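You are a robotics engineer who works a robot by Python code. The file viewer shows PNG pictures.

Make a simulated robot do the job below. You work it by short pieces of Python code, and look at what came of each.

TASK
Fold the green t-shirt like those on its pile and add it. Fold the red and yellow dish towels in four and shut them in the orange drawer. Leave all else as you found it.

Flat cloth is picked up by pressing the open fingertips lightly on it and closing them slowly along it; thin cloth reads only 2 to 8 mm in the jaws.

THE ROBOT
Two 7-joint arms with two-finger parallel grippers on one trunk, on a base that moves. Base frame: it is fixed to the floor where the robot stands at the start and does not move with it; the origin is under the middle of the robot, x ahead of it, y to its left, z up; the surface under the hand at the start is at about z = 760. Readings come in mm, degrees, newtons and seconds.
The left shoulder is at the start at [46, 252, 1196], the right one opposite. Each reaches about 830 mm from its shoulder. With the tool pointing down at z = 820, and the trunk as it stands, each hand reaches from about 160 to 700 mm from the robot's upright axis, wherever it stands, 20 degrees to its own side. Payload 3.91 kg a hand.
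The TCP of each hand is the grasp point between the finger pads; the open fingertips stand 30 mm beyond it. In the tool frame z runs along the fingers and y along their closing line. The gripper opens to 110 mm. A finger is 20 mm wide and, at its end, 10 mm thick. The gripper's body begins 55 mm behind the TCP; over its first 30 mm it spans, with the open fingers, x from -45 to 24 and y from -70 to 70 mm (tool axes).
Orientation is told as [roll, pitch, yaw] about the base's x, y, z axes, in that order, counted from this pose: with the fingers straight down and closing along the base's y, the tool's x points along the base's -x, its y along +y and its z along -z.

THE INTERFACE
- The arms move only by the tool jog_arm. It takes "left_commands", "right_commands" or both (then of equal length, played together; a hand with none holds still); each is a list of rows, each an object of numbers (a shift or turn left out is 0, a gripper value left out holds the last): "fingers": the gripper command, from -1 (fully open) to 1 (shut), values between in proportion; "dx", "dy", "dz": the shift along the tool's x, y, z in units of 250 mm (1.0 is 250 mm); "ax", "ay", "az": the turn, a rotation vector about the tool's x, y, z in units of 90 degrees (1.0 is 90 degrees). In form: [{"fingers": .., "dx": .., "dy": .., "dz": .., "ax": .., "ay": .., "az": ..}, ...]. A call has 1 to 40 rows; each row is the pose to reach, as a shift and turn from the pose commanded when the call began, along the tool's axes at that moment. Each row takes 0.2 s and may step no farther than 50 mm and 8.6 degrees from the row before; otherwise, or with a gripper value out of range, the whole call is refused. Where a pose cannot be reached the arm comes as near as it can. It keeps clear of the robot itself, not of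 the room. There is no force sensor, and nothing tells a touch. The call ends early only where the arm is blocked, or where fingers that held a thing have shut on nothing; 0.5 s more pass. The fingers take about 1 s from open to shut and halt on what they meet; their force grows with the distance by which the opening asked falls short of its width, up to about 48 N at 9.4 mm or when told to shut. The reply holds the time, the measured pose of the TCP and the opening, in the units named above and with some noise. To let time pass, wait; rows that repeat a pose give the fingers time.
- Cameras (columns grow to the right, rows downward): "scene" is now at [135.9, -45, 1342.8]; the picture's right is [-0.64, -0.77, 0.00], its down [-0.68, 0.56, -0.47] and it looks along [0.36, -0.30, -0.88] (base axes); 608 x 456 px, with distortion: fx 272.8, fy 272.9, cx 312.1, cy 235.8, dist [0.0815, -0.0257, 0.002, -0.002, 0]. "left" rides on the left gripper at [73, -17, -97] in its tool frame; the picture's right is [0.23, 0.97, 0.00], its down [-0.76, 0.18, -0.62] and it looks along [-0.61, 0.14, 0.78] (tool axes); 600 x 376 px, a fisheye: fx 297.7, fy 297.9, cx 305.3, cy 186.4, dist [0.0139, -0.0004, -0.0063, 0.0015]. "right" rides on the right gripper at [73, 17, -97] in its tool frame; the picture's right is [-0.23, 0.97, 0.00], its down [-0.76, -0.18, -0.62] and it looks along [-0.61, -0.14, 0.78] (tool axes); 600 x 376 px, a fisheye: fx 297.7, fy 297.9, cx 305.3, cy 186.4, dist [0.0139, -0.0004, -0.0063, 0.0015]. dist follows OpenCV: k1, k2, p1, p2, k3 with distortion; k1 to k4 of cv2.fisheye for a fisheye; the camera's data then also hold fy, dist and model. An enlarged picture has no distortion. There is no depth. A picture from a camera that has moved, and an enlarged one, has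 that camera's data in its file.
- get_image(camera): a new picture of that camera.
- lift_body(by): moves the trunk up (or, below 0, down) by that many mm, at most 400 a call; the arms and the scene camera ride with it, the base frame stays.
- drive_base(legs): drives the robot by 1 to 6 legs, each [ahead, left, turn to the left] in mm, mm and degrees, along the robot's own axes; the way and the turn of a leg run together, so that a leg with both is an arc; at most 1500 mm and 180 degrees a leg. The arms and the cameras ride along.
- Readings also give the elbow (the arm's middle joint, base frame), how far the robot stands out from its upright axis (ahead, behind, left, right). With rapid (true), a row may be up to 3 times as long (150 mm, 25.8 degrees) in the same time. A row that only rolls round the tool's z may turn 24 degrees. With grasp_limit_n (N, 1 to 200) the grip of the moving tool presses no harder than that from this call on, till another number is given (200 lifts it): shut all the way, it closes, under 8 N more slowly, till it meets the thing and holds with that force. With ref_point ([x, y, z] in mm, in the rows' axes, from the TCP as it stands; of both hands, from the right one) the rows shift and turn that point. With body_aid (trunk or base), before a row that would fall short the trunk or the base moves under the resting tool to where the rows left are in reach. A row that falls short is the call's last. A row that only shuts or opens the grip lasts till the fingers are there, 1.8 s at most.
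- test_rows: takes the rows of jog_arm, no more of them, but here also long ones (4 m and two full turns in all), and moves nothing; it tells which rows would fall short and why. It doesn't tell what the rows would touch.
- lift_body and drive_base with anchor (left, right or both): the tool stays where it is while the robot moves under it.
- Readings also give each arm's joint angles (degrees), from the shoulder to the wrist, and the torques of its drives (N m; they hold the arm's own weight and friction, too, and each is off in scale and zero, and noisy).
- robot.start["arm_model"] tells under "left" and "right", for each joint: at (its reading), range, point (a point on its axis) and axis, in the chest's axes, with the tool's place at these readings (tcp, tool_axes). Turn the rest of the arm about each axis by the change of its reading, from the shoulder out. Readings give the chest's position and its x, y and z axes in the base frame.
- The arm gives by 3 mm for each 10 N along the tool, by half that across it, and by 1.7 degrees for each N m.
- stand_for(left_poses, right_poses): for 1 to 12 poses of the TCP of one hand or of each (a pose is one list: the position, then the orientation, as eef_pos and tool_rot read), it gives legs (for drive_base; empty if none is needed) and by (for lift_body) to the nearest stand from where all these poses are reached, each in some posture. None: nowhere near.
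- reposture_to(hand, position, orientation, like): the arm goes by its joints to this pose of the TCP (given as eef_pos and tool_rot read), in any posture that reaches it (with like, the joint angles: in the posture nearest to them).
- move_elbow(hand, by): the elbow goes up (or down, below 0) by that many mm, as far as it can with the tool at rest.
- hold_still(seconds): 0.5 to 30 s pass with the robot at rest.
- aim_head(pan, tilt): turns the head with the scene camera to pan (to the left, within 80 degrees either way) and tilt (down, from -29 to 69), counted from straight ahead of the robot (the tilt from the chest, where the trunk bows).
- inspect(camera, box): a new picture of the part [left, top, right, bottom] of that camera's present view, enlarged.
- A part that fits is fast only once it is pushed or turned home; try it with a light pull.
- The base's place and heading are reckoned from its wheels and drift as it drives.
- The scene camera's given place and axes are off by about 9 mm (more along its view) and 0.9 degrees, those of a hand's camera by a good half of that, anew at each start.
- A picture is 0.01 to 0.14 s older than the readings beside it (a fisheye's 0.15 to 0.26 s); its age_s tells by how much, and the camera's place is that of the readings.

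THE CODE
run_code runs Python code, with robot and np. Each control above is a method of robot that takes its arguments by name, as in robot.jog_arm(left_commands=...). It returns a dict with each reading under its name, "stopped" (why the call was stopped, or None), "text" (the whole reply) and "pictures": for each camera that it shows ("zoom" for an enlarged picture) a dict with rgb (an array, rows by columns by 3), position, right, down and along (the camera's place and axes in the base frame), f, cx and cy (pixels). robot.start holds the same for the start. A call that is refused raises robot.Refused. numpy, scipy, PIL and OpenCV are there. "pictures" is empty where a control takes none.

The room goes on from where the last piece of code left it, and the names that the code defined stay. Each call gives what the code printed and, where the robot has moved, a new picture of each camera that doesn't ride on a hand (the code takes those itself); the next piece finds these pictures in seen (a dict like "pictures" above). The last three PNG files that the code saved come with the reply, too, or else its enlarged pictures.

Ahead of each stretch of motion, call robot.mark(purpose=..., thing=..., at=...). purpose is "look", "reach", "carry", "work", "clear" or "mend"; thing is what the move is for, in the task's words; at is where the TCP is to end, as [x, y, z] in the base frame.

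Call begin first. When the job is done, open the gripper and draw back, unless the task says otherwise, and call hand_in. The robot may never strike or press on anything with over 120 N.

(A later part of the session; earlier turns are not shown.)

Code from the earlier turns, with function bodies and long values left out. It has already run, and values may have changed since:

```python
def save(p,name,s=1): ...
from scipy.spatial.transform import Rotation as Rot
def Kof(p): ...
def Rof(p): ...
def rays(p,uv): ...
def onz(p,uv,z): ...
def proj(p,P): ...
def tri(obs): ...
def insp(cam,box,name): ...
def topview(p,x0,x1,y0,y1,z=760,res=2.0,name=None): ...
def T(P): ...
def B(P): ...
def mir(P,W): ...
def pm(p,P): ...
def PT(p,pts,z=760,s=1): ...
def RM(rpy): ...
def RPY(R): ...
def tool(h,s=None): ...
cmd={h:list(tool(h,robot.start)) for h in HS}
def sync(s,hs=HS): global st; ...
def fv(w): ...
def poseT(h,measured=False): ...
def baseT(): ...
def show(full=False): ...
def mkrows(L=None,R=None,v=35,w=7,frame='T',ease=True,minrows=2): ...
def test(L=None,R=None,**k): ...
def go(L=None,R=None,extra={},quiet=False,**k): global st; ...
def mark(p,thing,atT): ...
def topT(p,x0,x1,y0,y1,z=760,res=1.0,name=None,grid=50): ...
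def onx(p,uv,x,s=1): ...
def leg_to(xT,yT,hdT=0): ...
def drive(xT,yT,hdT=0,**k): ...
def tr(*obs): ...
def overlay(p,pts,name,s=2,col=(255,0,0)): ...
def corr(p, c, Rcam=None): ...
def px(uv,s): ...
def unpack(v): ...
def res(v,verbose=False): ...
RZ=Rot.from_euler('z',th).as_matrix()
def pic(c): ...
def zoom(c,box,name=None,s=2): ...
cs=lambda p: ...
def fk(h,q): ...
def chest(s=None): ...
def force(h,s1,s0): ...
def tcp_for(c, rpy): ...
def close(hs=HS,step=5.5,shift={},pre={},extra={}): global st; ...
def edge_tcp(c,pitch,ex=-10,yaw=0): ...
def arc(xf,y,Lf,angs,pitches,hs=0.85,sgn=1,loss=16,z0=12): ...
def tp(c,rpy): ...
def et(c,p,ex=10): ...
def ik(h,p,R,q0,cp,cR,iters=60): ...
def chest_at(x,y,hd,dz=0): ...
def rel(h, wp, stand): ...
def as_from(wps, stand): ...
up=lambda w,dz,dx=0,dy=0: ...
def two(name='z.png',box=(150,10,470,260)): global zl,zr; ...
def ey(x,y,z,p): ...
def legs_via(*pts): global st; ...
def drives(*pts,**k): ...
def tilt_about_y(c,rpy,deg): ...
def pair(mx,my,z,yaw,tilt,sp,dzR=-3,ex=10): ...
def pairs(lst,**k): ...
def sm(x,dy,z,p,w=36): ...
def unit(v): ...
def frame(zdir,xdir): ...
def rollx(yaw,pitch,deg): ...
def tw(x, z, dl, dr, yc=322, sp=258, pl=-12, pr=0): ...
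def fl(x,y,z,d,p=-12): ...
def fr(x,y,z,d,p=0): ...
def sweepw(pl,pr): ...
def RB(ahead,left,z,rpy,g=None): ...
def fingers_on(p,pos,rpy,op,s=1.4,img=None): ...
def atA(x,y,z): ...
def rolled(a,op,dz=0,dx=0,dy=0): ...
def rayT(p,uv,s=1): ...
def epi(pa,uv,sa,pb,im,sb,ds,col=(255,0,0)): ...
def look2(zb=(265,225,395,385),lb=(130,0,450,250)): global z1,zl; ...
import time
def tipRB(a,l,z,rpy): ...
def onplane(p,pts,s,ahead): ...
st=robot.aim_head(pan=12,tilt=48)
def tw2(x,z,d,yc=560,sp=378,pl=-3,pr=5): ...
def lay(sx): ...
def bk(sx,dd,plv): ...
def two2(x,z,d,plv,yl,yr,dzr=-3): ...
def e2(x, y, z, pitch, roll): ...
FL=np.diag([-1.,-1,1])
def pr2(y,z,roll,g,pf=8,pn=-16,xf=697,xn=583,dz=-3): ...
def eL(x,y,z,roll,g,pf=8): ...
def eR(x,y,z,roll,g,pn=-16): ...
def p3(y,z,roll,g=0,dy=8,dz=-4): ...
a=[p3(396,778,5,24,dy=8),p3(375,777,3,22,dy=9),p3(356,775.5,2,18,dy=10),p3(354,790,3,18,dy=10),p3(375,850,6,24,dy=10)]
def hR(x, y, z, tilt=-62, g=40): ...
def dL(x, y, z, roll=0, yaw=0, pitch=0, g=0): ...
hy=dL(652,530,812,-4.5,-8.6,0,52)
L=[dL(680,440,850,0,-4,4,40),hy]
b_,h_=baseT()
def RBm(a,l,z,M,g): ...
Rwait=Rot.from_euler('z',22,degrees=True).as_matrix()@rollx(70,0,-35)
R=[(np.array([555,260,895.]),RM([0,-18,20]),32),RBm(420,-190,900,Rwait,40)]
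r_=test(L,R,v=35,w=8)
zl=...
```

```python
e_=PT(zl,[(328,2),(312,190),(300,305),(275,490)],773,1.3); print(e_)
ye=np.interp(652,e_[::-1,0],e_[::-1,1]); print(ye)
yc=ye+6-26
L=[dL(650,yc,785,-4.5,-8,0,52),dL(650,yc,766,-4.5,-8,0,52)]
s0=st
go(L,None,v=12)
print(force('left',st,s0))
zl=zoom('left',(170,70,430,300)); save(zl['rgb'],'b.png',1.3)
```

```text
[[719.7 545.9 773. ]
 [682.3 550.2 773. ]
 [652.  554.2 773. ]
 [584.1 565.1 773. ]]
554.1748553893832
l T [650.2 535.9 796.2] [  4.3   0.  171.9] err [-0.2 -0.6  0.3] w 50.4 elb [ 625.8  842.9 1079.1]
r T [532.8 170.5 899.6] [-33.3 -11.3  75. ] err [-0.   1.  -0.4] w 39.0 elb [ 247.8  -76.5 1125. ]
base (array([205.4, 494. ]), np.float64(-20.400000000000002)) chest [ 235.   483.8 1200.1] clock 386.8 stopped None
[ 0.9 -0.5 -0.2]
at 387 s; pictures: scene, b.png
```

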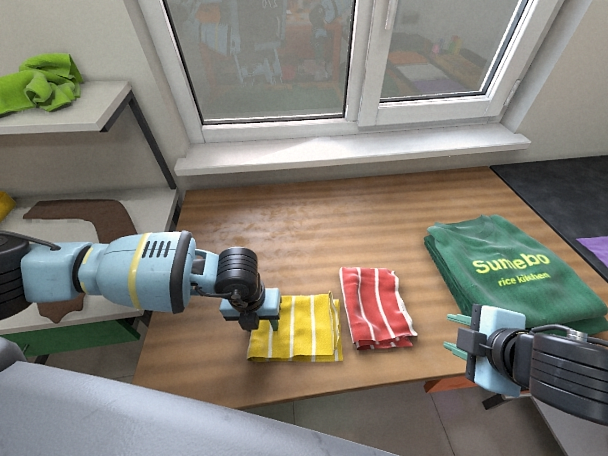

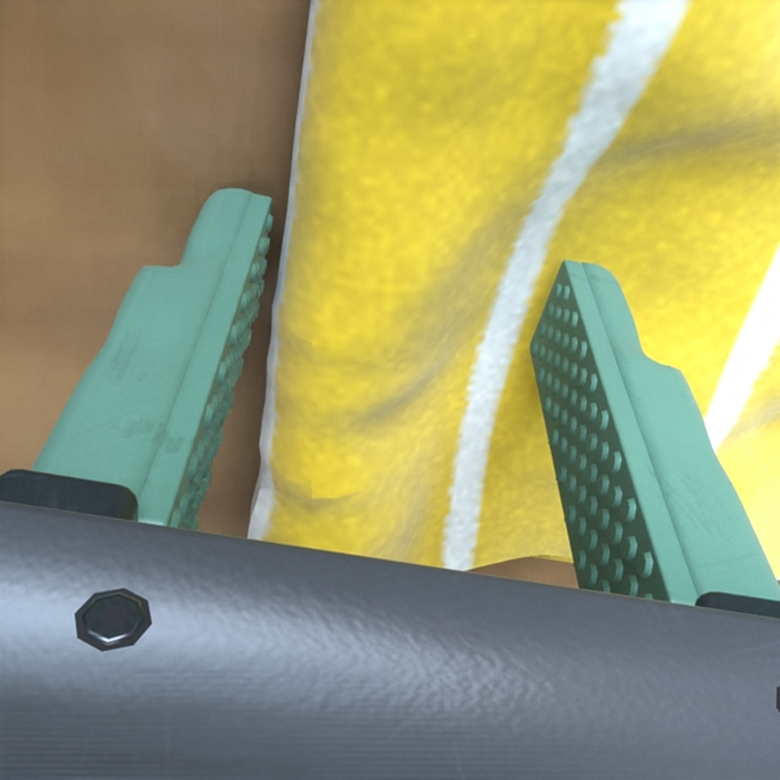

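```python
go([dL(650,yc,761.5,-4.5,-8,0,52)],None,v=12)
print(force('left',st,s0))
zl=zoom('left',(170,70,430,300)); save(zl['rgb'],'b.png',1.1)
```

```text
l T [650.2 535.7 796. ] [  4.    0.  171.9] err [-0.1 -0.8  4.6] w 50.4 elb [ 626.4  842.  1079.2]
r T [532.3 170.4 899.6] [-33.3 -11.3  75. ] err [-0.5  0.9 -0.4] w 39.0 elb [ 247.8  -76.5 1125. ]
base (array([205.3, 494.1]), np.float64(-20.400000000000002)) chest [ 234.3  483.8 1200.3] clock 387.4 stopped None
[ 0.   1.8 10.7]
at 387 s; pictures: scene, b.png
```

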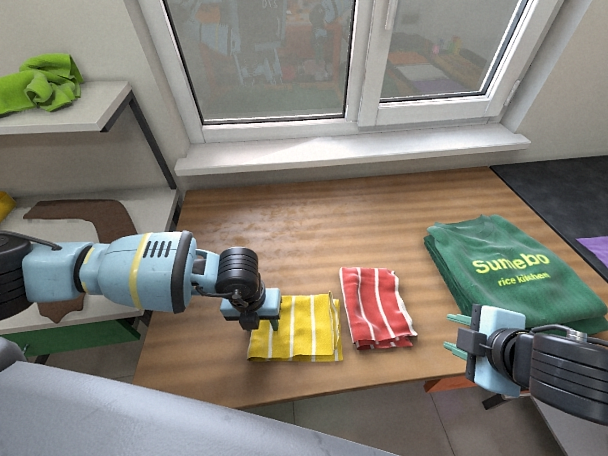

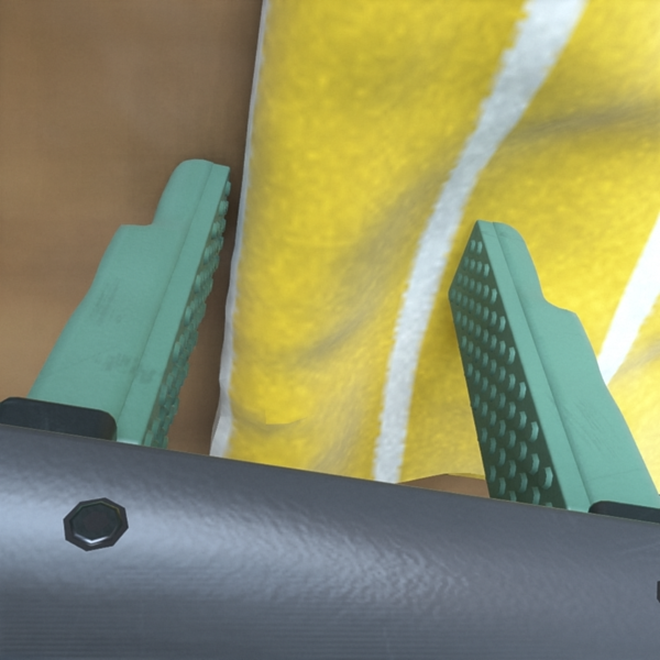

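```python
go([dL(650,yc-1.5,762.3,-3.2,-8,0,52)],None,v=12,quiet=True)
nin=np.array([-np.sin(np.radians(8)),-np.cos(np.radians(8)),0])
close(['left'],step=5.5,shift={'left':list(nin*19+[0,0,1.5])})
print(force('left',st,s0))
zl=zoom('left',(130,20,470,320)); save(zl['rgb'],'b.png',1.3)
z1=zoom('scene',(230,270,360,370)); save(z1['rgb'],'a.png',1.3)
```

```text
l T [648.3 515.6 796.6] [  3.   -0.2 172.1] err [0.7 0.1 2.8] w 4.0 elb [ 632.3  820.6 1073.9]
r T [532.8 170.5 900. ] [-33.3 -11.3  75. ] err [-0.  1.  0.] w 39.0 elb [ 247.8  -76.5 1125. ]
base (array([205.4, 494. ]), np.float64(-20.400000000000002)) chest [ 234.7  483.8 1200.1] clock 390.9 stopped None
[0.3 2.1 4.9]
at 391 s; pictures: scene, b.png, a.png
```

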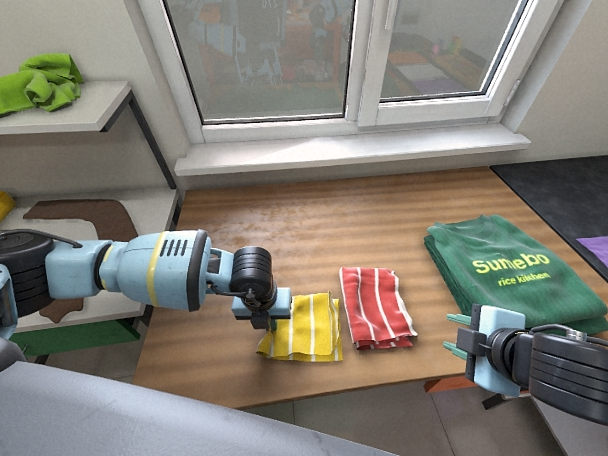

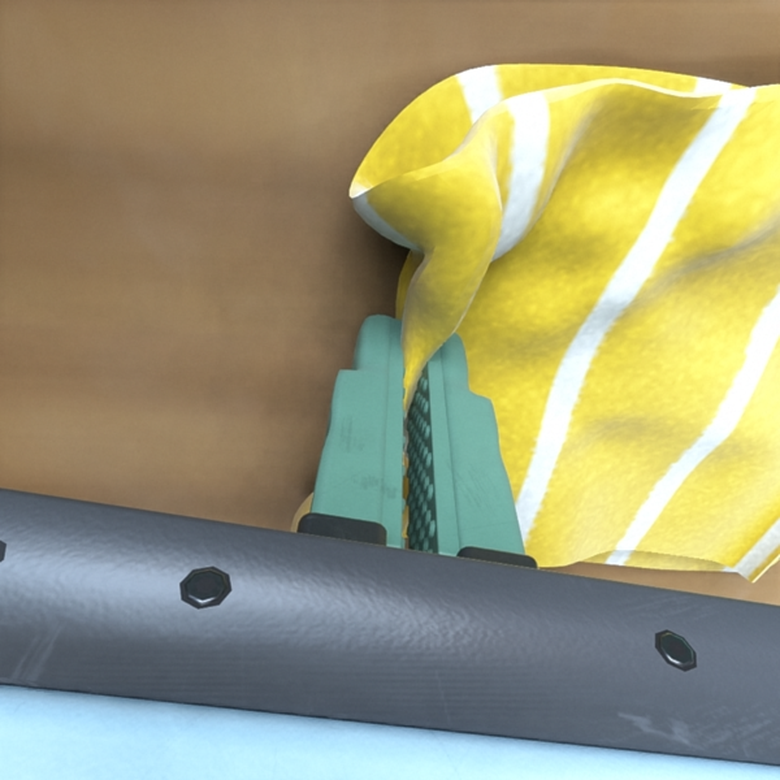

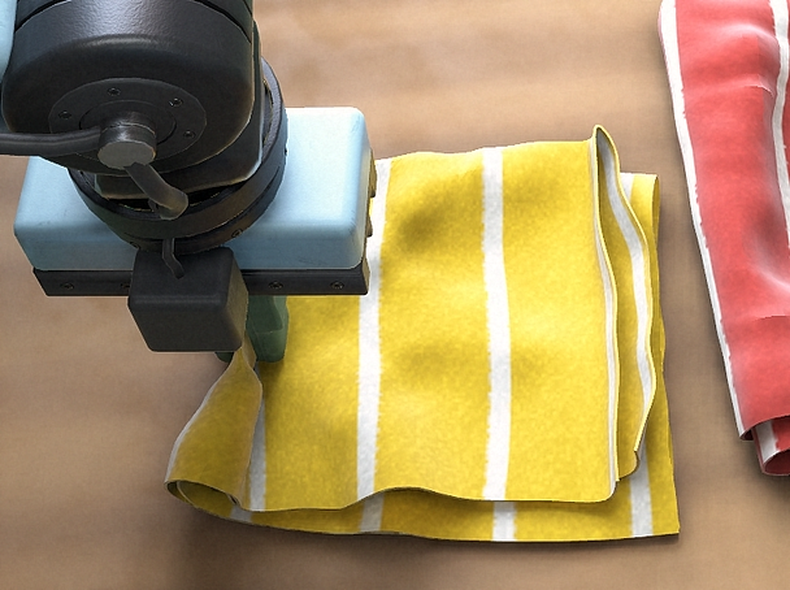

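```python
L=[dL(647,503,815,-6,-8),dL(642,465,895,-4,-6),dL(634,455,960,0,-2),dL(620,480,1000,0,4)]
r_=test(L,None,v=26)
mark('carry','yellow dish towel',[350,-60,640])
if 'every row' in r_['text']:
    go(L,None,v=26)
    z1=zoom('scene',(200,200,400,380)); save(z1['rgb'],'a.png',1.3)
    pr=pic('right'); zl=zoom('left',(130,20,470,320)); save(zl['rgb'],'b.png',1.1)
```

```text
12 rows: every row is in reach
l T [ 619.8  479.1 1030.4] [  -0.1    0.  -176. ] err [-0.2 -0.9  0.4] w 3.8 elb [ 666.5  780.6 1177.8]
r T [533.1 170.3 899.7] [-33.3 -11.3  75. ] err [ 0.3  0.8 -0.3] w 39.0 elb [ 247.8  -76.5 1125. ]
base (array([205.4, 494. ]), np.float64(-20.400000000000002)) chest [ 235.1  483.6 1199.9] clock 393.8 stopped None
at 396 s; pictures: scene, a.png, b.png
```

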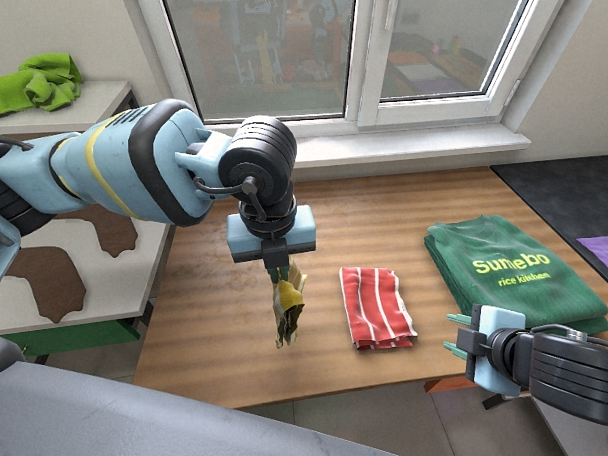

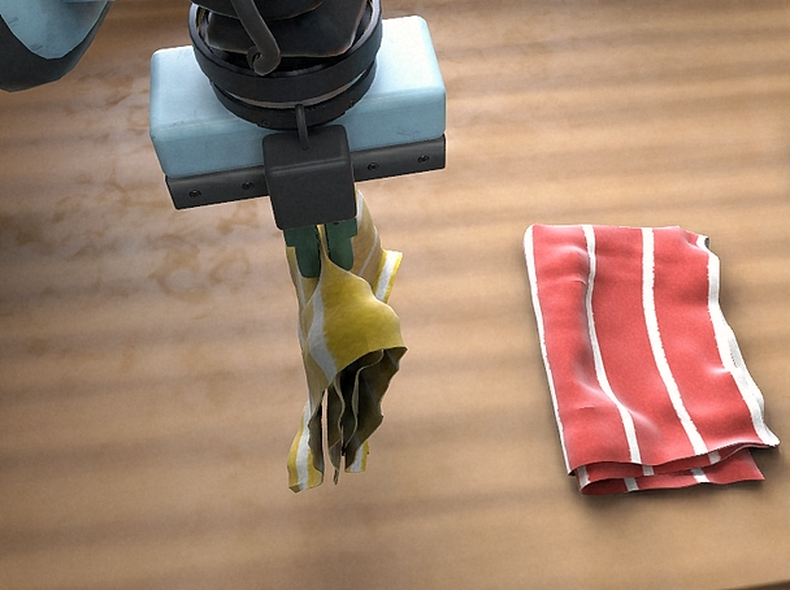

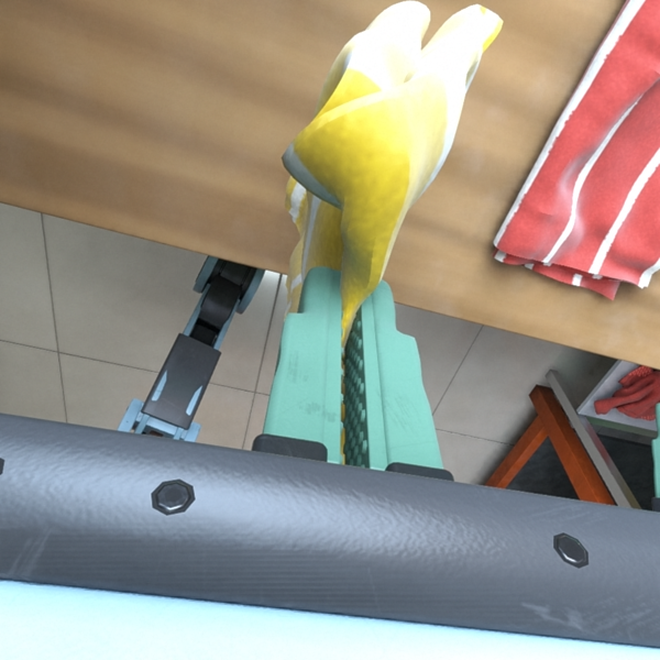

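```python
mark('reach','orange drawer',[445,-65,680])
drive(0,235,-35)
st=robot.aim_head(pan=-3,tilt=54)
p=pic('scene'); zd=zoom('scene',(230,200,410,335),'a.png',1.5); zr=zoom('right',(100,0,500,330)); save(zr['rgb'],'b.png',1.3); pl=pic('left')
```

```text
l T [ 404.   121.1 1030.1] [ -0.1  -0.  169.6] err [0. 0. 0.] w 3.8 elb [ 523.9  401.3 1178. ]
r T [ 242.4 -156.   899.8] [-33.3 -11.3  60.5] err [0. 0. 0.] w 39.0 elb [ -95.4 -323.8 1124.9]
base (array([  8.5, 237.8]), np.float64(-34.400000000000006)) chest [  32.4  221.7 1199.8] clock 399.6 stopped None
at 401 s; pictures: scene, a.png, b.png
```

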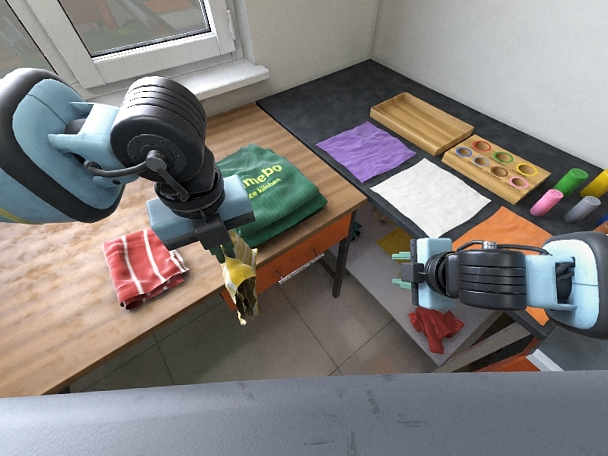

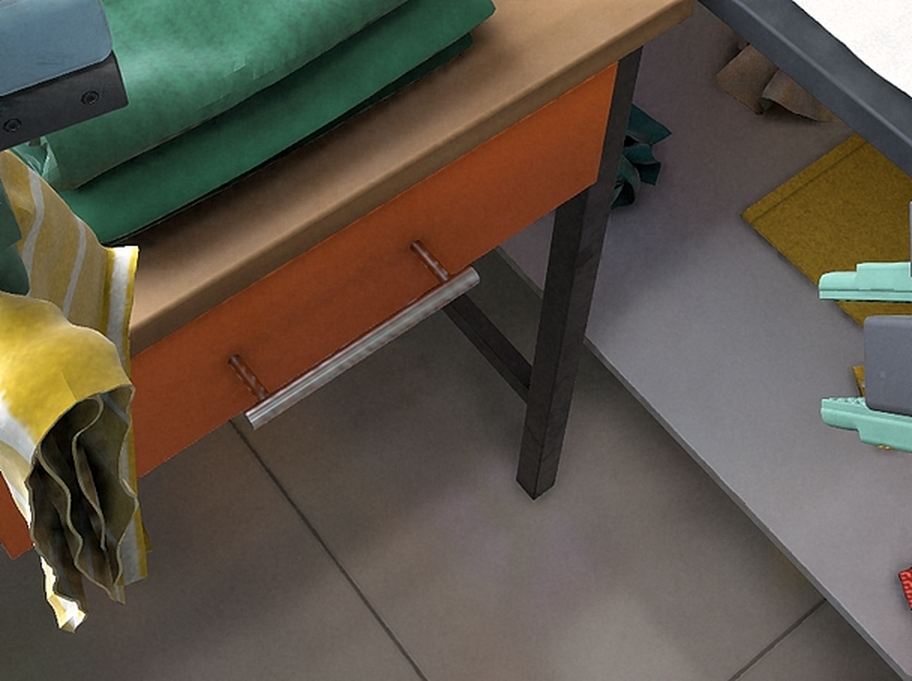

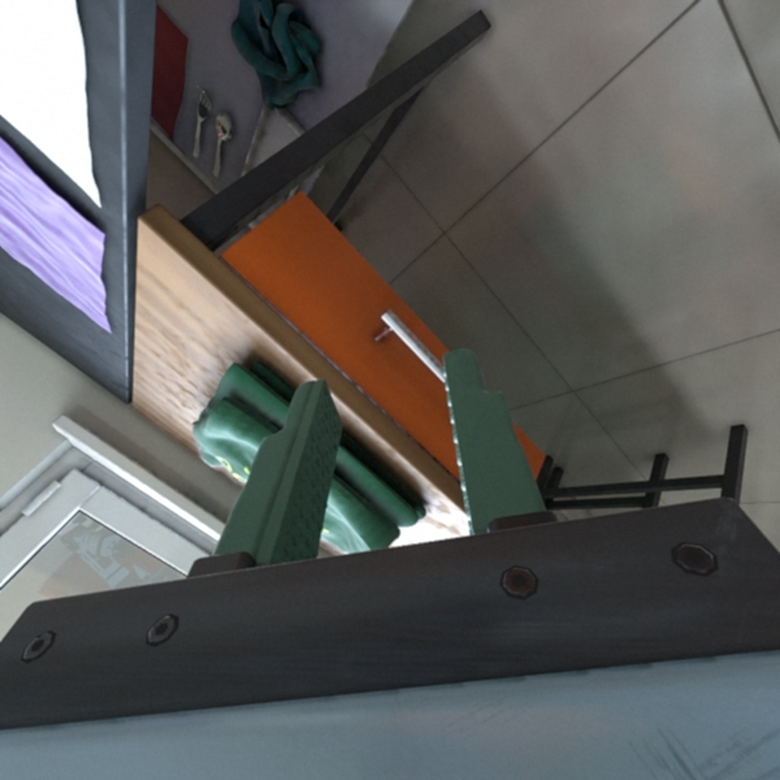

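```python
he,e=tr((zd,(473,273),1.5),(zr,(387,316),1.3)); print('bar end',he,e)
print('post foot',tr((zd,(416,245),1.5),(zr,(378,338),1.3)))
print('front br',tr((zd,(596,181),1.5),(zr,(302,192),1.3)))
print('other end',PT(zd,[(251,420)],he[2],1.5))
hl=PT(zd,[(251,420)],he[2],1.5)[0]; hm=(he+hl)/2; print(hm)
W=[hR(300,-100,800,-50,40),hR(hm[0]-70,hm[1],hm[2]+37,-62,40)]
r_=test(None,W+[hR(*hm),hR(hm[0]-150,hm[1],hm[2]),hR(hm[0]-300,hm[1],hm[2])],v=38,w=8)
```

```text
bar end [ 471.8 -146.   675.4] [0.1, 0.1]
post foot (array([ 509.5, -132.4,  673.6]), [0.7, 0.7])
front br (array([ 512. , -286.8,  611.1]), [1.2, 1.2])
other end [[469.7  10.8 675.4]]
[470.8 -67.6 675.4]
20 rows: every row is in reach
at 401 s; pictures: scene
```

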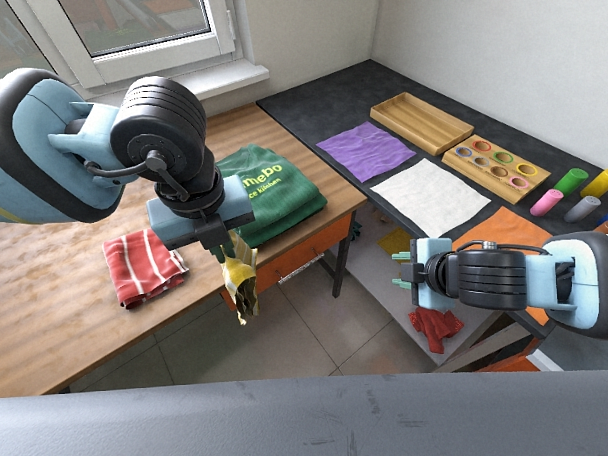

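```python
mark('reach','orange drawer',hR(*hm)[0])
go(None,W,v=38,w=8)
zr=zoom('right',(150,20,450,300)); save(fingers_on(zr,hR(*hm)[0],hR(*hm)[1],40,1.3),'b.png',1)
p=pic('scene'); topT(p,100,900,-400,450,z=763,res=1.0,name='a.png')
```

```text
l T [ 403.3  120.7 1030.2] [ -0.1  -0.  169.6] err [-0.7 -0.4  0.1] w 3.8 elb [ 523.9  401.3 1178. ]
r T [386.1 -67.4 720. ] [-61.8   0.2  90.2] err [-0.5  0.2  0.1] w 39.0 elb [  -1.1 -220.5  963. ]
base (array([  8.3, 237.6]), np.float64(-34.400000000000006)) chest [  31.7  221.1 1199.6] clock 403.8 stopped None
at 404 s; pictures: scene, b.png, a.png
```

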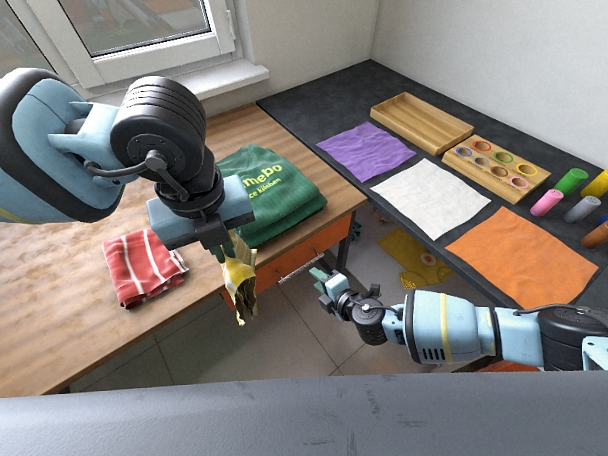

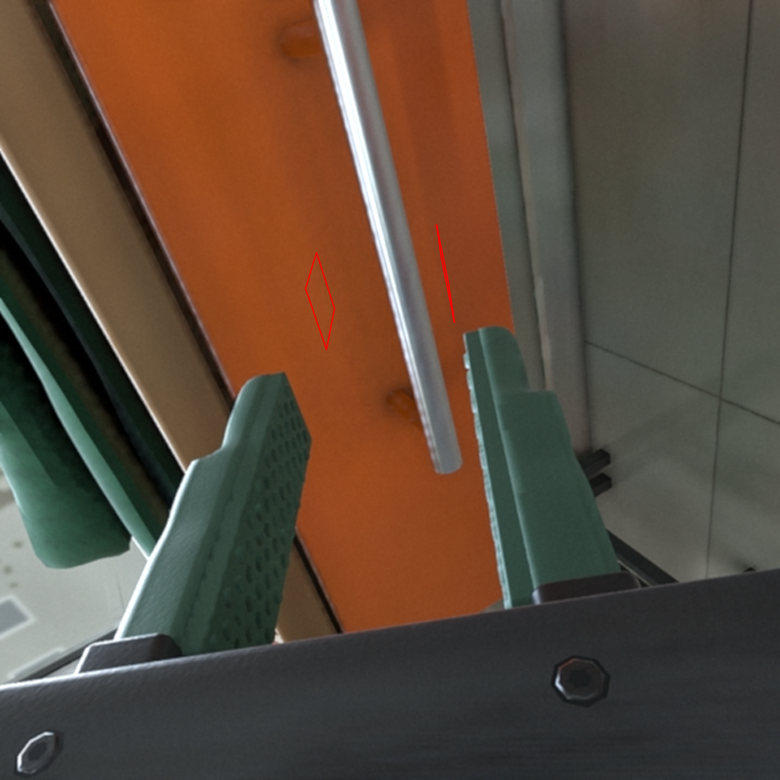

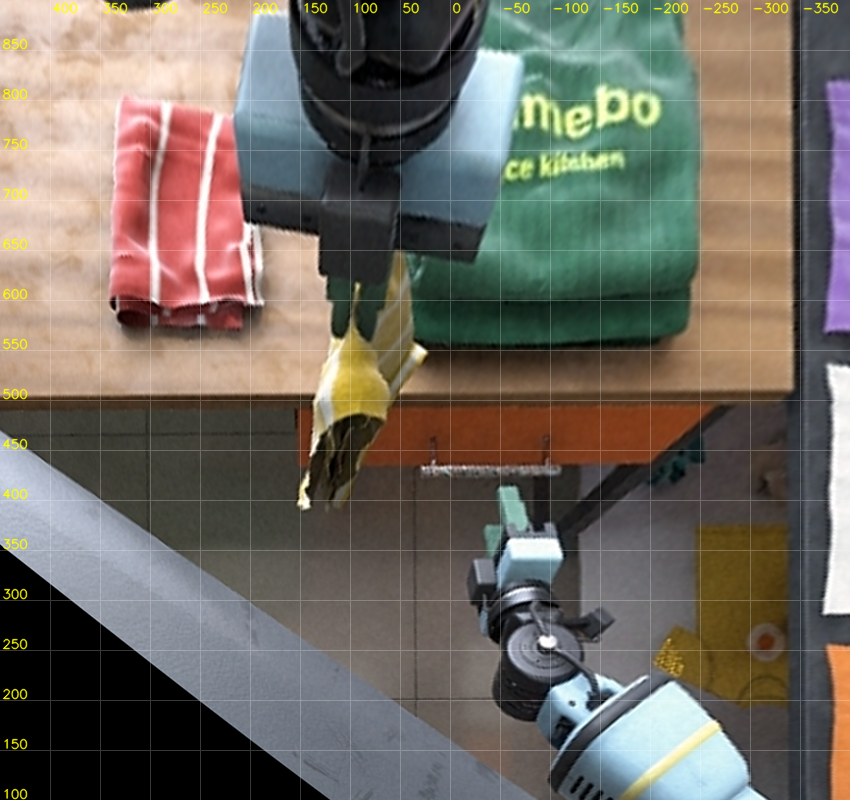

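```python
q,e=tr((zd,(251,420),1.5),(zr,(448,467),1.3)); print(q,e)
hm2=np.array([q[0]+0.5,-67.,q[2]]); print(hm2-hm)
hm2=np.array([467.5,-67,670.5]) if np.linalg.norm(hm2-hm)>12 else hm2
g_=hR(*hm2); im=fingers_on(zr,g_[0],g_[1],40,1.3); save(im,'a.png',1)
go(None,[hR(hm2[0]-35,hm2[1],hm2[2]+18),hR(hm2[0]+1,hm2[1],hm2[2]-0.5)],v=20)
zr=zoom('right',(170,60,430,320)); save(zr['rgb'],'b.png',1.2)
```

```text
[471.5  10.5 668.6] [1.6, 1.6]
[ 1.2  0.6 -6.7]
l T [ 403.2  120.6 1030.1] [ -0.1  -0.  169.6] err [-0.8 -0.4  0. ] w 3.8 elb [ 523.9  401.3 1178. ]
r T [458.3 -67.7 675.6] [-61.9  -0.2  90.2] err [-0.5 -0.7 -0. ] w 39.0 elb [  54.3 -158.3  942. ]
base (array([  8.3, 237.6]), np.float64(-34.400000000000006)) chest [  31.7  221.  1199.7] clock 405.5 stopped None
at 405 s; pictures: scene, a.png, b.png
```

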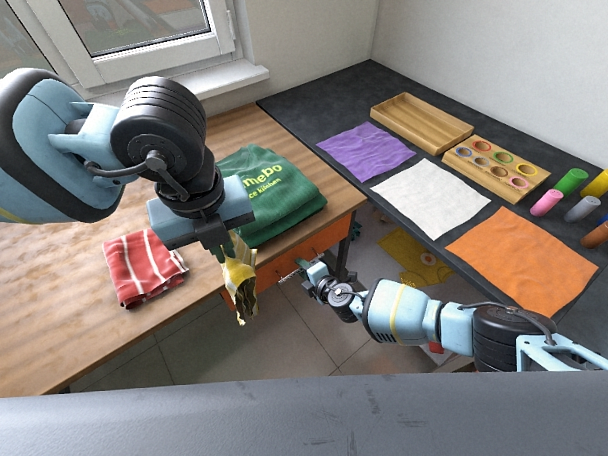

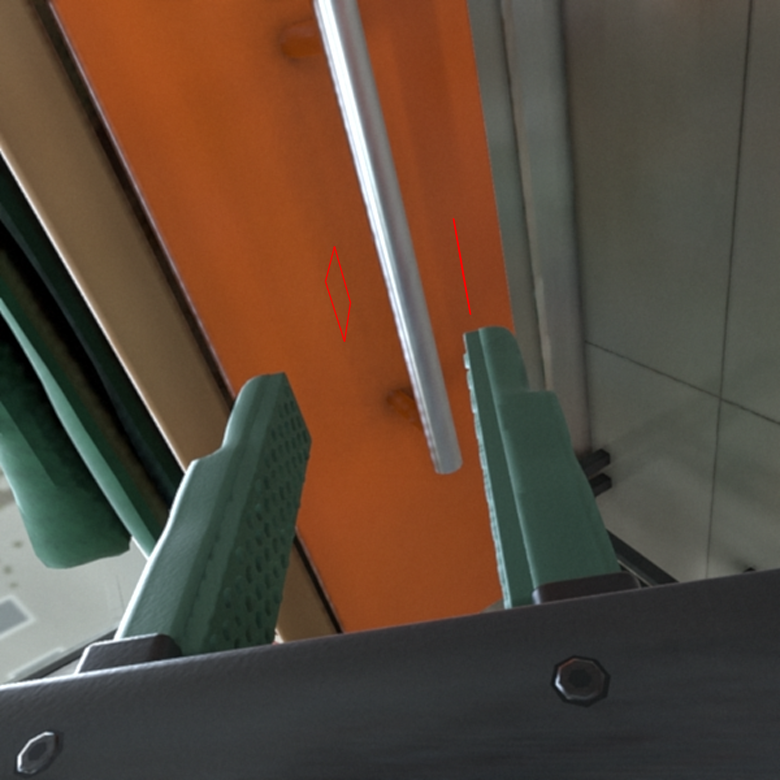

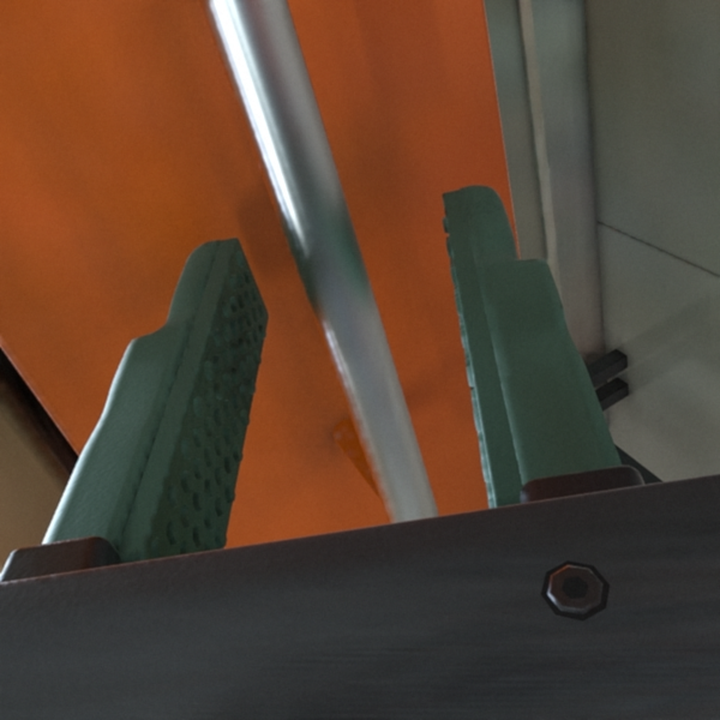

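```python
close(['right'],step=10,shift={'right':[4.5,0,-1.5]})
s0=st; g0=T(cmd['right'][0]); Rh=hR(0,0,0)[1]
mark('work','orange drawer',g0-[290,0,0])
go(None,[(g0-[60,0.4,0],Rh,0)],v=12)
print(force('right',st,s0))
zd=zoom('scene',(210,200,410,350),'a.png',1.3)
```

```text
l T [ 402.5  120.8 1030.2] [ -0.1  -0.  169.6] err [-1.5 -0.3  0.1] w 3.8 elb [ 523.9  401.3 1178. ]
r T [460.5 -67.3 675.9] [-62.    0.2  90.3] err [-2.8 -0.3  1.8] w 11.5 elb [  55.8 -156.8  941.8]
base (array([  8.3, 237.6]), np.float64(-34.400000000000006)) chest [  30.8  221.3 1199.8] clock 406.7 stopped None
l T [ 404.2  120.5 1029.6] [ -0.1  -0.1 169.6] err [ 0.2 -0.6 -0.5] w 3.8 elb [ 523.9  401.3 1178. ]
r T [409.8 -67.4 676. ] [-62.4   0.3  90.1] err [6.5 0.  1.9] w 11.5 elb [  15.3 -184.5  940. ]
base (array([  8.3, 237.6]), np.float64(-34.400000000000006)) chest [  33.   221.  1199.6] clock 408.5 stopped None
[25.1  0.4 -9.7]
at 409 s; pictures: scene, a.png
```

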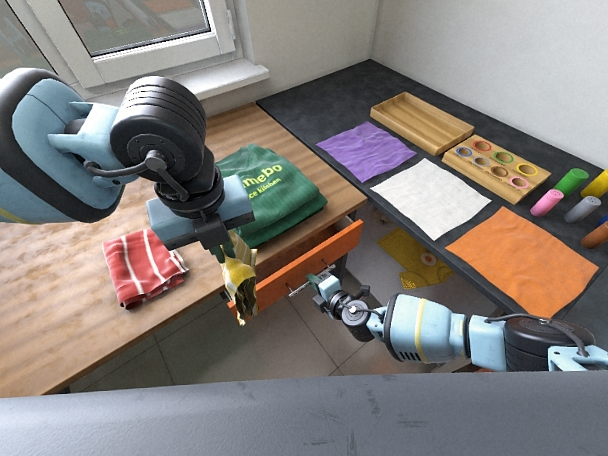

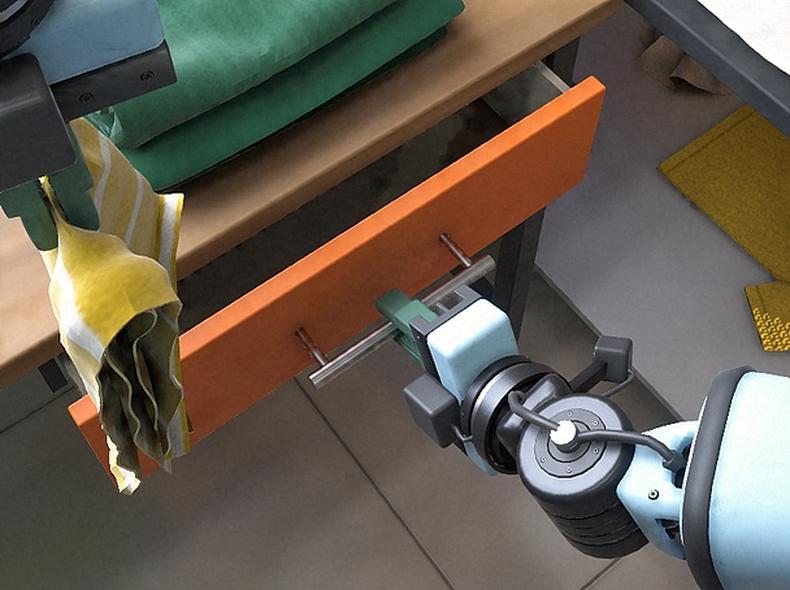

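```python
go(None,[(g0-[195,1.2,-1],Rh,0)],v=20)
print(force('right',st,s0))
zd=zoom('scene',(200,200,440,380),'a.png',1.5); pl=pic('left'); save(pl['rgb'],'b.png',1.5)
```

```text
l T [ 404.3  120.7 1029.6] [ -0.1  -0.1 169.6] err [ 0.3 -0.4 -0.5] w 3.8 elb [ 523.9  401.3 1178. ]
r T [275.1 -67.9 675.7] [-62.5   0.3  90.1] err [6.8 0.3 0.6] w 11.5 elb [ -90.4 -222.   945.9]
base (array([  8.3, 237.6]), np.float64(-34.400000000000006)) chest [  32.9  221.1 1199.9] clock 410.7 stopped None
[ 35.2   2.9 -18. ]
at 411 s; pictures: scene, a.png, b.png
```

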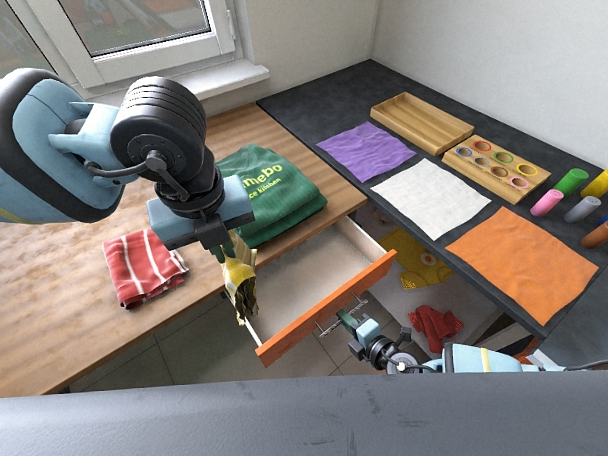

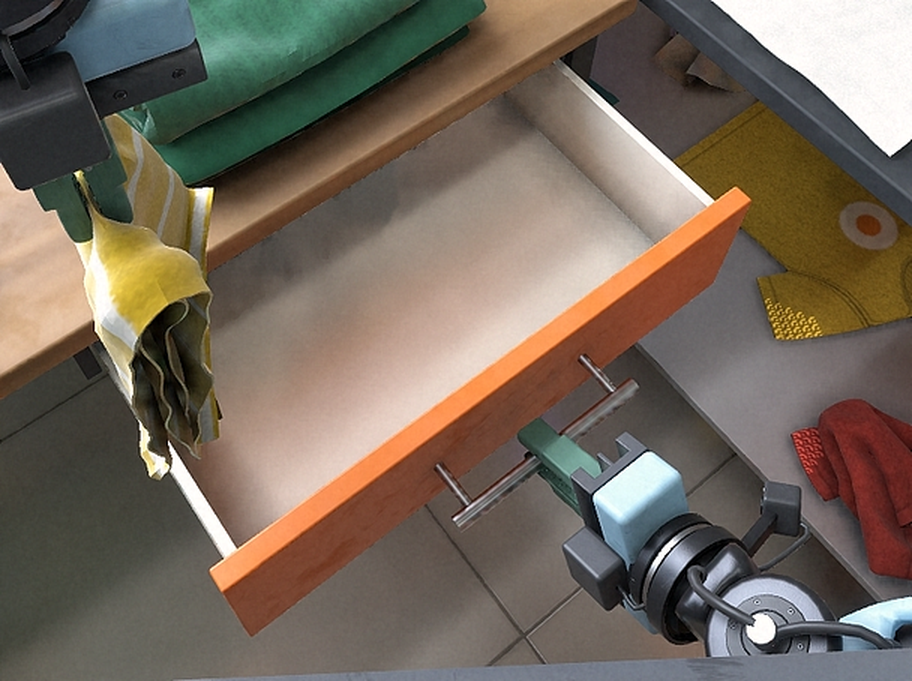

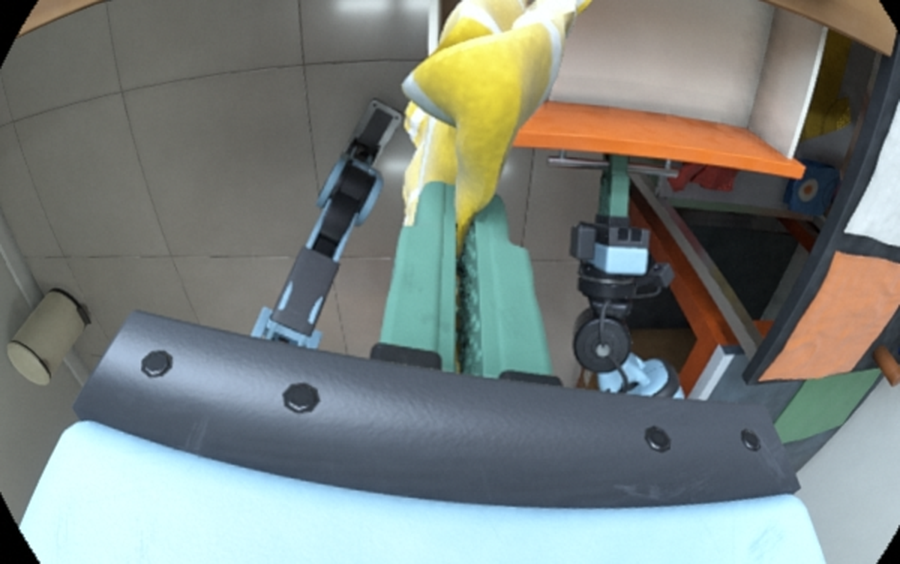

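```python
for d in (235,275):
    go(None,[(g0-[d,d*0.006,-1],Rh,0)],v=10)
    ex=(poseT('right')[0]-T(cmd['right'][0]))[0]; print(d,ex,st['stopped'])
    if ex>10 or st['stopped']: break
p=pic('scene'); zd=zoom('scene',(200,200,460,395),'a.png',1.5); pl=pic('left'); save(pl['rgb'],'b.png',1.5)
```

```text
l T [ 404.3  120.8 1029.6] [ -0.1  -0.1 169.6] err [ 0.3 -0.3 -0.5] w 3.8 elb [ 523.9  401.3 1178. ]
r T [235.4 -68.  675.7] [-62.5   0.3  90.2] err [7.1 0.4 0.6] w 11.5 elb [-120.6 -227.2  951.9]
base (array([  8.3, 237.6]), np.float64(-34.400000000000006)) chest [  32.9  221.4 1199.9] clock 412.3 stopped None
235 0.0 None
l T [ 404.2  120.7 1029.6] [ -0.1  -0.1 169.6] err [ 0.2 -0.3 -0.5] w 3.8 elb [ 523.9  401.3 1178. ]
r T [195.1 -68.3 675.5] [-62.5   0.3  90.3] err [6.7 0.3 0.4] w 11.5 elb [-145.7 -232.1  961.1]
base (array([  8.3, 237.6]), np.float64(-34.400000000000006)) chest [  32.8  221.3 1200. ] clock 413.9 stopped None
275 0.0 None
at 414 s; pictures: scene, a.png, b.png
```

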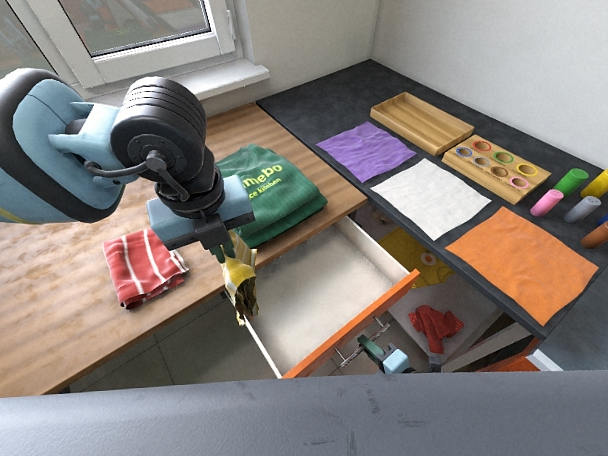

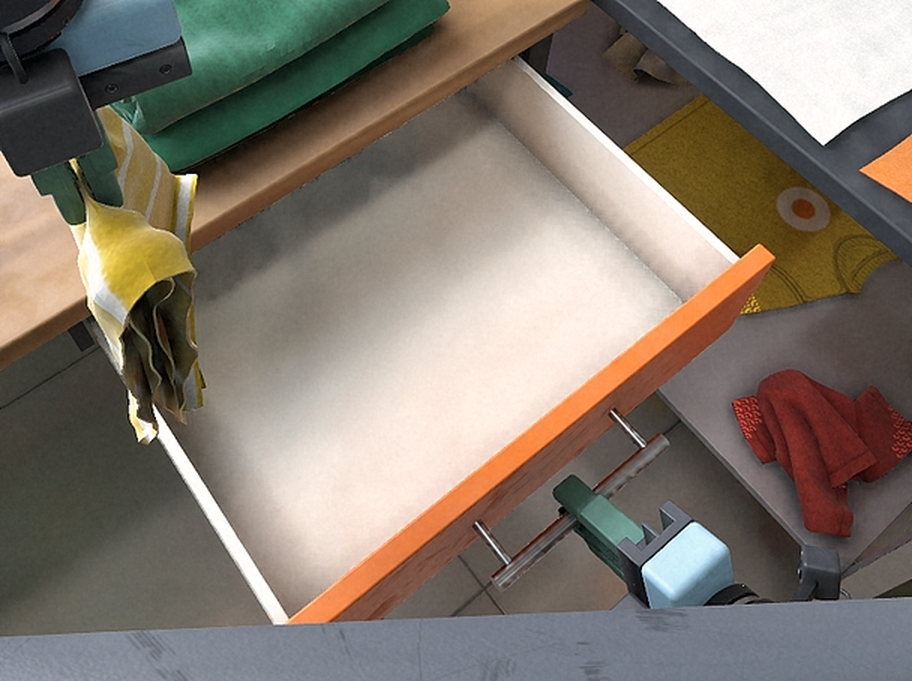

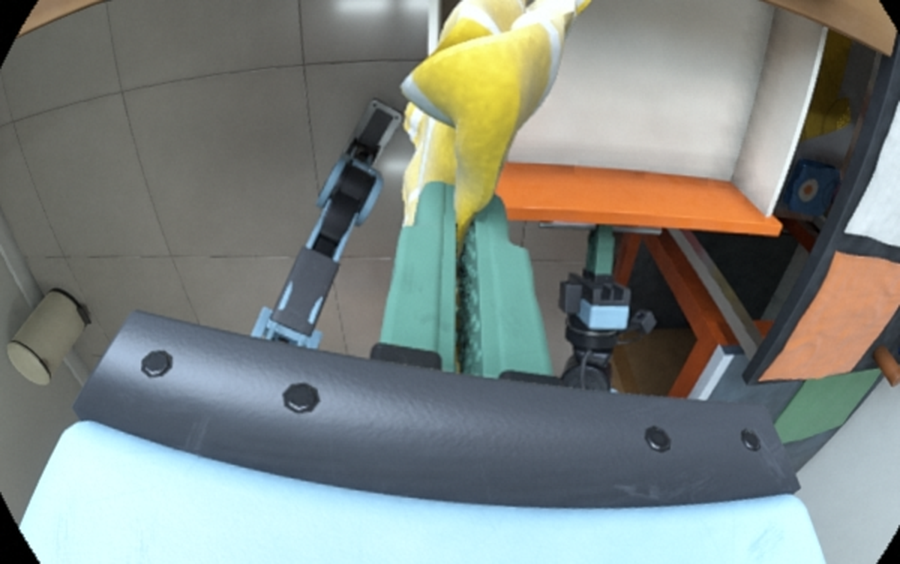

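```python
print('front top right outer',tr((zd,(774,258),1.5),(pl,(779,235),1.5)))
print('front top right inner',tr((zd,(760,244),1.5),(pl,(781,219),1.5)))
w,e=tr((zd,(738,259),1.5),(pl,(769,215),1.5)); print('wall top at front',w,e)
for zf in (605,615,625,635):
    print(zf,'scene floor line',PT(zd,[(490,118),(680,300)],zf,1.5)[:,:2].ravel(),'left cam',PT(pl,[(733,180),(760,70),(620,168)],zf,1.5)[:,:2].ravel())
print('left wall top inner',PT(zd,[(163,415),(288,618)],w[2],1.5),'right wall inner',PT(zd,[(515,62),(733,262)],w[2],1.5))
print('left floor line',PT(zd,[(205,440),(290,590)],622,1.5))
```

```text
front top right outer (array([ 249.8, -290.7,  726.7]), [0.5, 0.5])
front top right inner (array([ 265.7, -298.6,  713. ]), [2.6, 2.6])
wall top at front [ 267.7 -277.1  710.4] [2.3, 2.3]
605 scene floor line [ 540.8 -272.7  292.6 -277.4] left cam [ 262.7 -279.6  427.3 -269.4  258.8  -97.5]
615 scene floor line [ 535.6 -267.2  290.6 -271.8] left cam [ 266.9 -271.9  428.3 -261.8  263.   -93.3]
625 scene floor line [ 530.3 -261.7  288.5 -266.2] left cam [ 271.1 -264.1  429.3 -254.3  267.3  -89.1]
635 scene floor line [ 525.  -256.2  286.5 -260.7] left cam [ 275.2 -256.4  430.3 -246.8  271.5  -84.8]
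left wall top inner [[423.8 131.2 710.4]
 [265.7 131.5 710.4]] right wall inner [[ 519.4 -272.4  710.4]
 [ 269.3 -274.7  710.4]]
left floor line [[425.5 112.8 622. ]
 [297.1 118.6 622. ]]
at 414 s; pictures: none, as the robot has not moved
```

```python
def layY(y0=-232,x=372,r0=-30,r1=-28,pitch=0,yaw=0):
    return [dL(385,-60,930,-12,yaw,pitch/2),dL(x,y0+15,840,r0,yaw,pitch),dL(x,y0,778,r0,yaw,pitch),dL(x,y0+12,748,r0,yaw,pitch),dL(x,y0+75,692,r1,yaw,pitch),dL(x,y0+128,645,r1,yaw,pitch),dL(x,y0+150,624,r1,yaw,pitch)]
for kw in (dict(),dict(r0=-42,r1=-35),dict(r0=-42,r1=-35,pitch=-12)):
    print(kw,end=' '); test(layY(**kw),None,v=30)
def tw_(w): return list(B(w[0]))+list(RPY(RZ@w[1]))
Lp=[tw_(w) for w in layY()[1:]]+[tw_(dL(690,315,766,-3,0,-8))]
print(robot.stand_for(left_poses=[[float(v) for v in x] for x in Lp])['text'])
```

```text
{} 24 rows: every row is in reach
{'r0': -42, 'r1': -35} 23 rows: every row is in reach
{'r0': -42, 'r1': -35, 'pitch': -12} 23 rows: every row is in reach
legs: [[75.0, 0.0, 0.0]]
by: -100.0
at 414 s; pictures: scene
```

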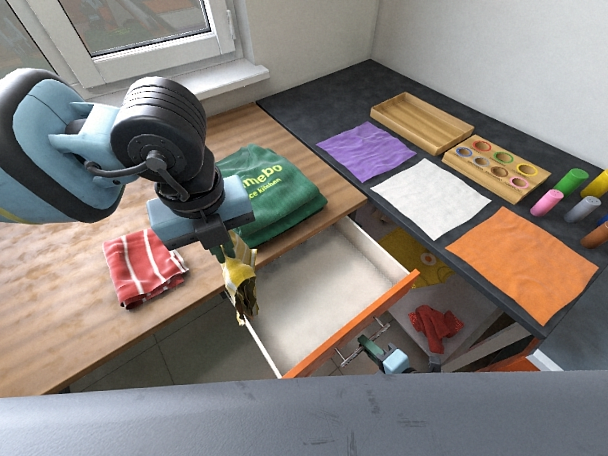

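```python
Wy=layY(y0=-218)
mark('carry','yellow dish towel',Wy[-1][0])
go([Wy[0],Wy[1],dL(372,-218,792,-30)],None,v=30)
time.sleep(2)
zd=zoom('scene',(240,180,440,330),'a.png',1.4); zl=zoom('left',(130,0,520,320)); save(zl['rgb'],'b.png',1.3)
```

```text
l T [ 371.7 -203.9  817.7] [ 30.1  -0.1 179.9] err [-0.3 -0.9 -0.3] w 3.7 elb [ 390.   192.4 1048. ]
r T [194.7 -68.2 675.6] [-62.3   0.3  90.2] err [6.4 0.4 0.5] w 11.5 elb [-145.7 -232.1  961.1]
base (array([  8.3, 237.6]), np.float64(-34.400000000000006)) chest [  32.7  221.3 1200. ] clock 417.3 stopped None
at 418 s; pictures: scene, a.png, b.png
```

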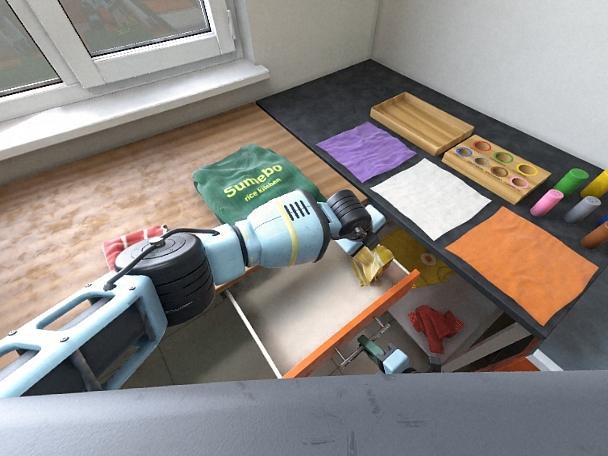

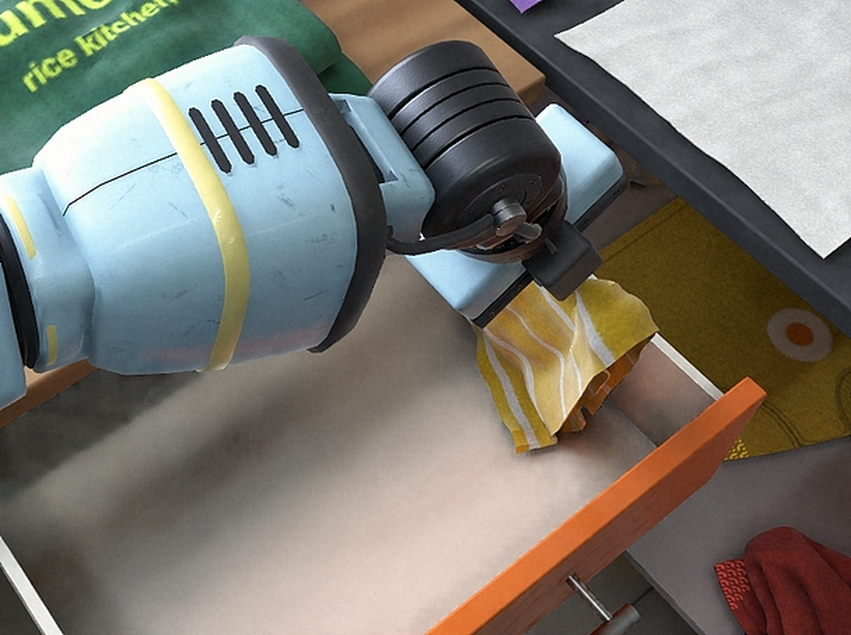

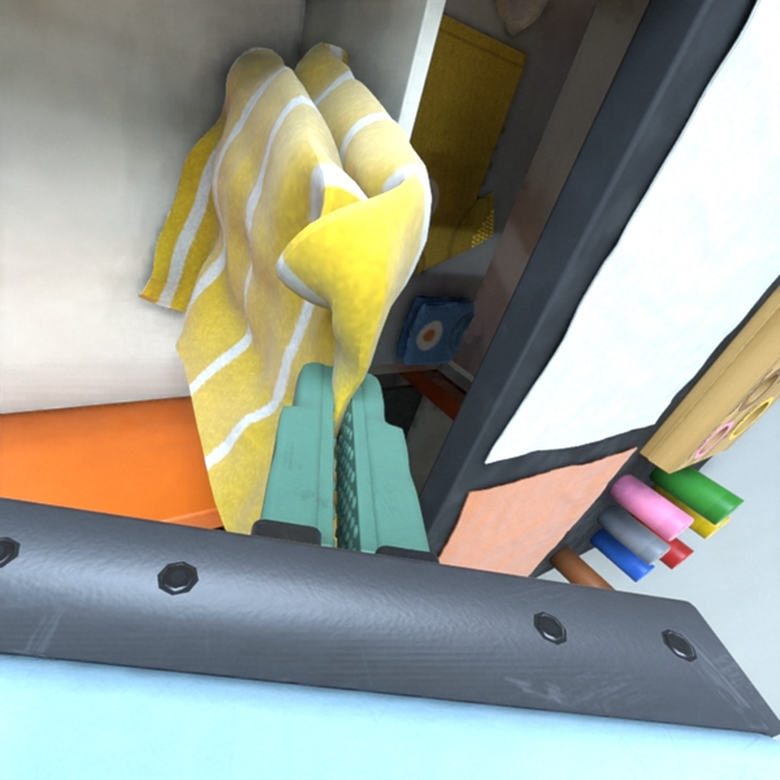

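```python
zd=zoom('scene',(335,235,415,295),'a.png',1.4); zl=zoom('left',(150,0,380,200)); save(zl['rgb'],'b.png',1.3)
```

```text
at 418 s; pictures: a.png, b.png
```

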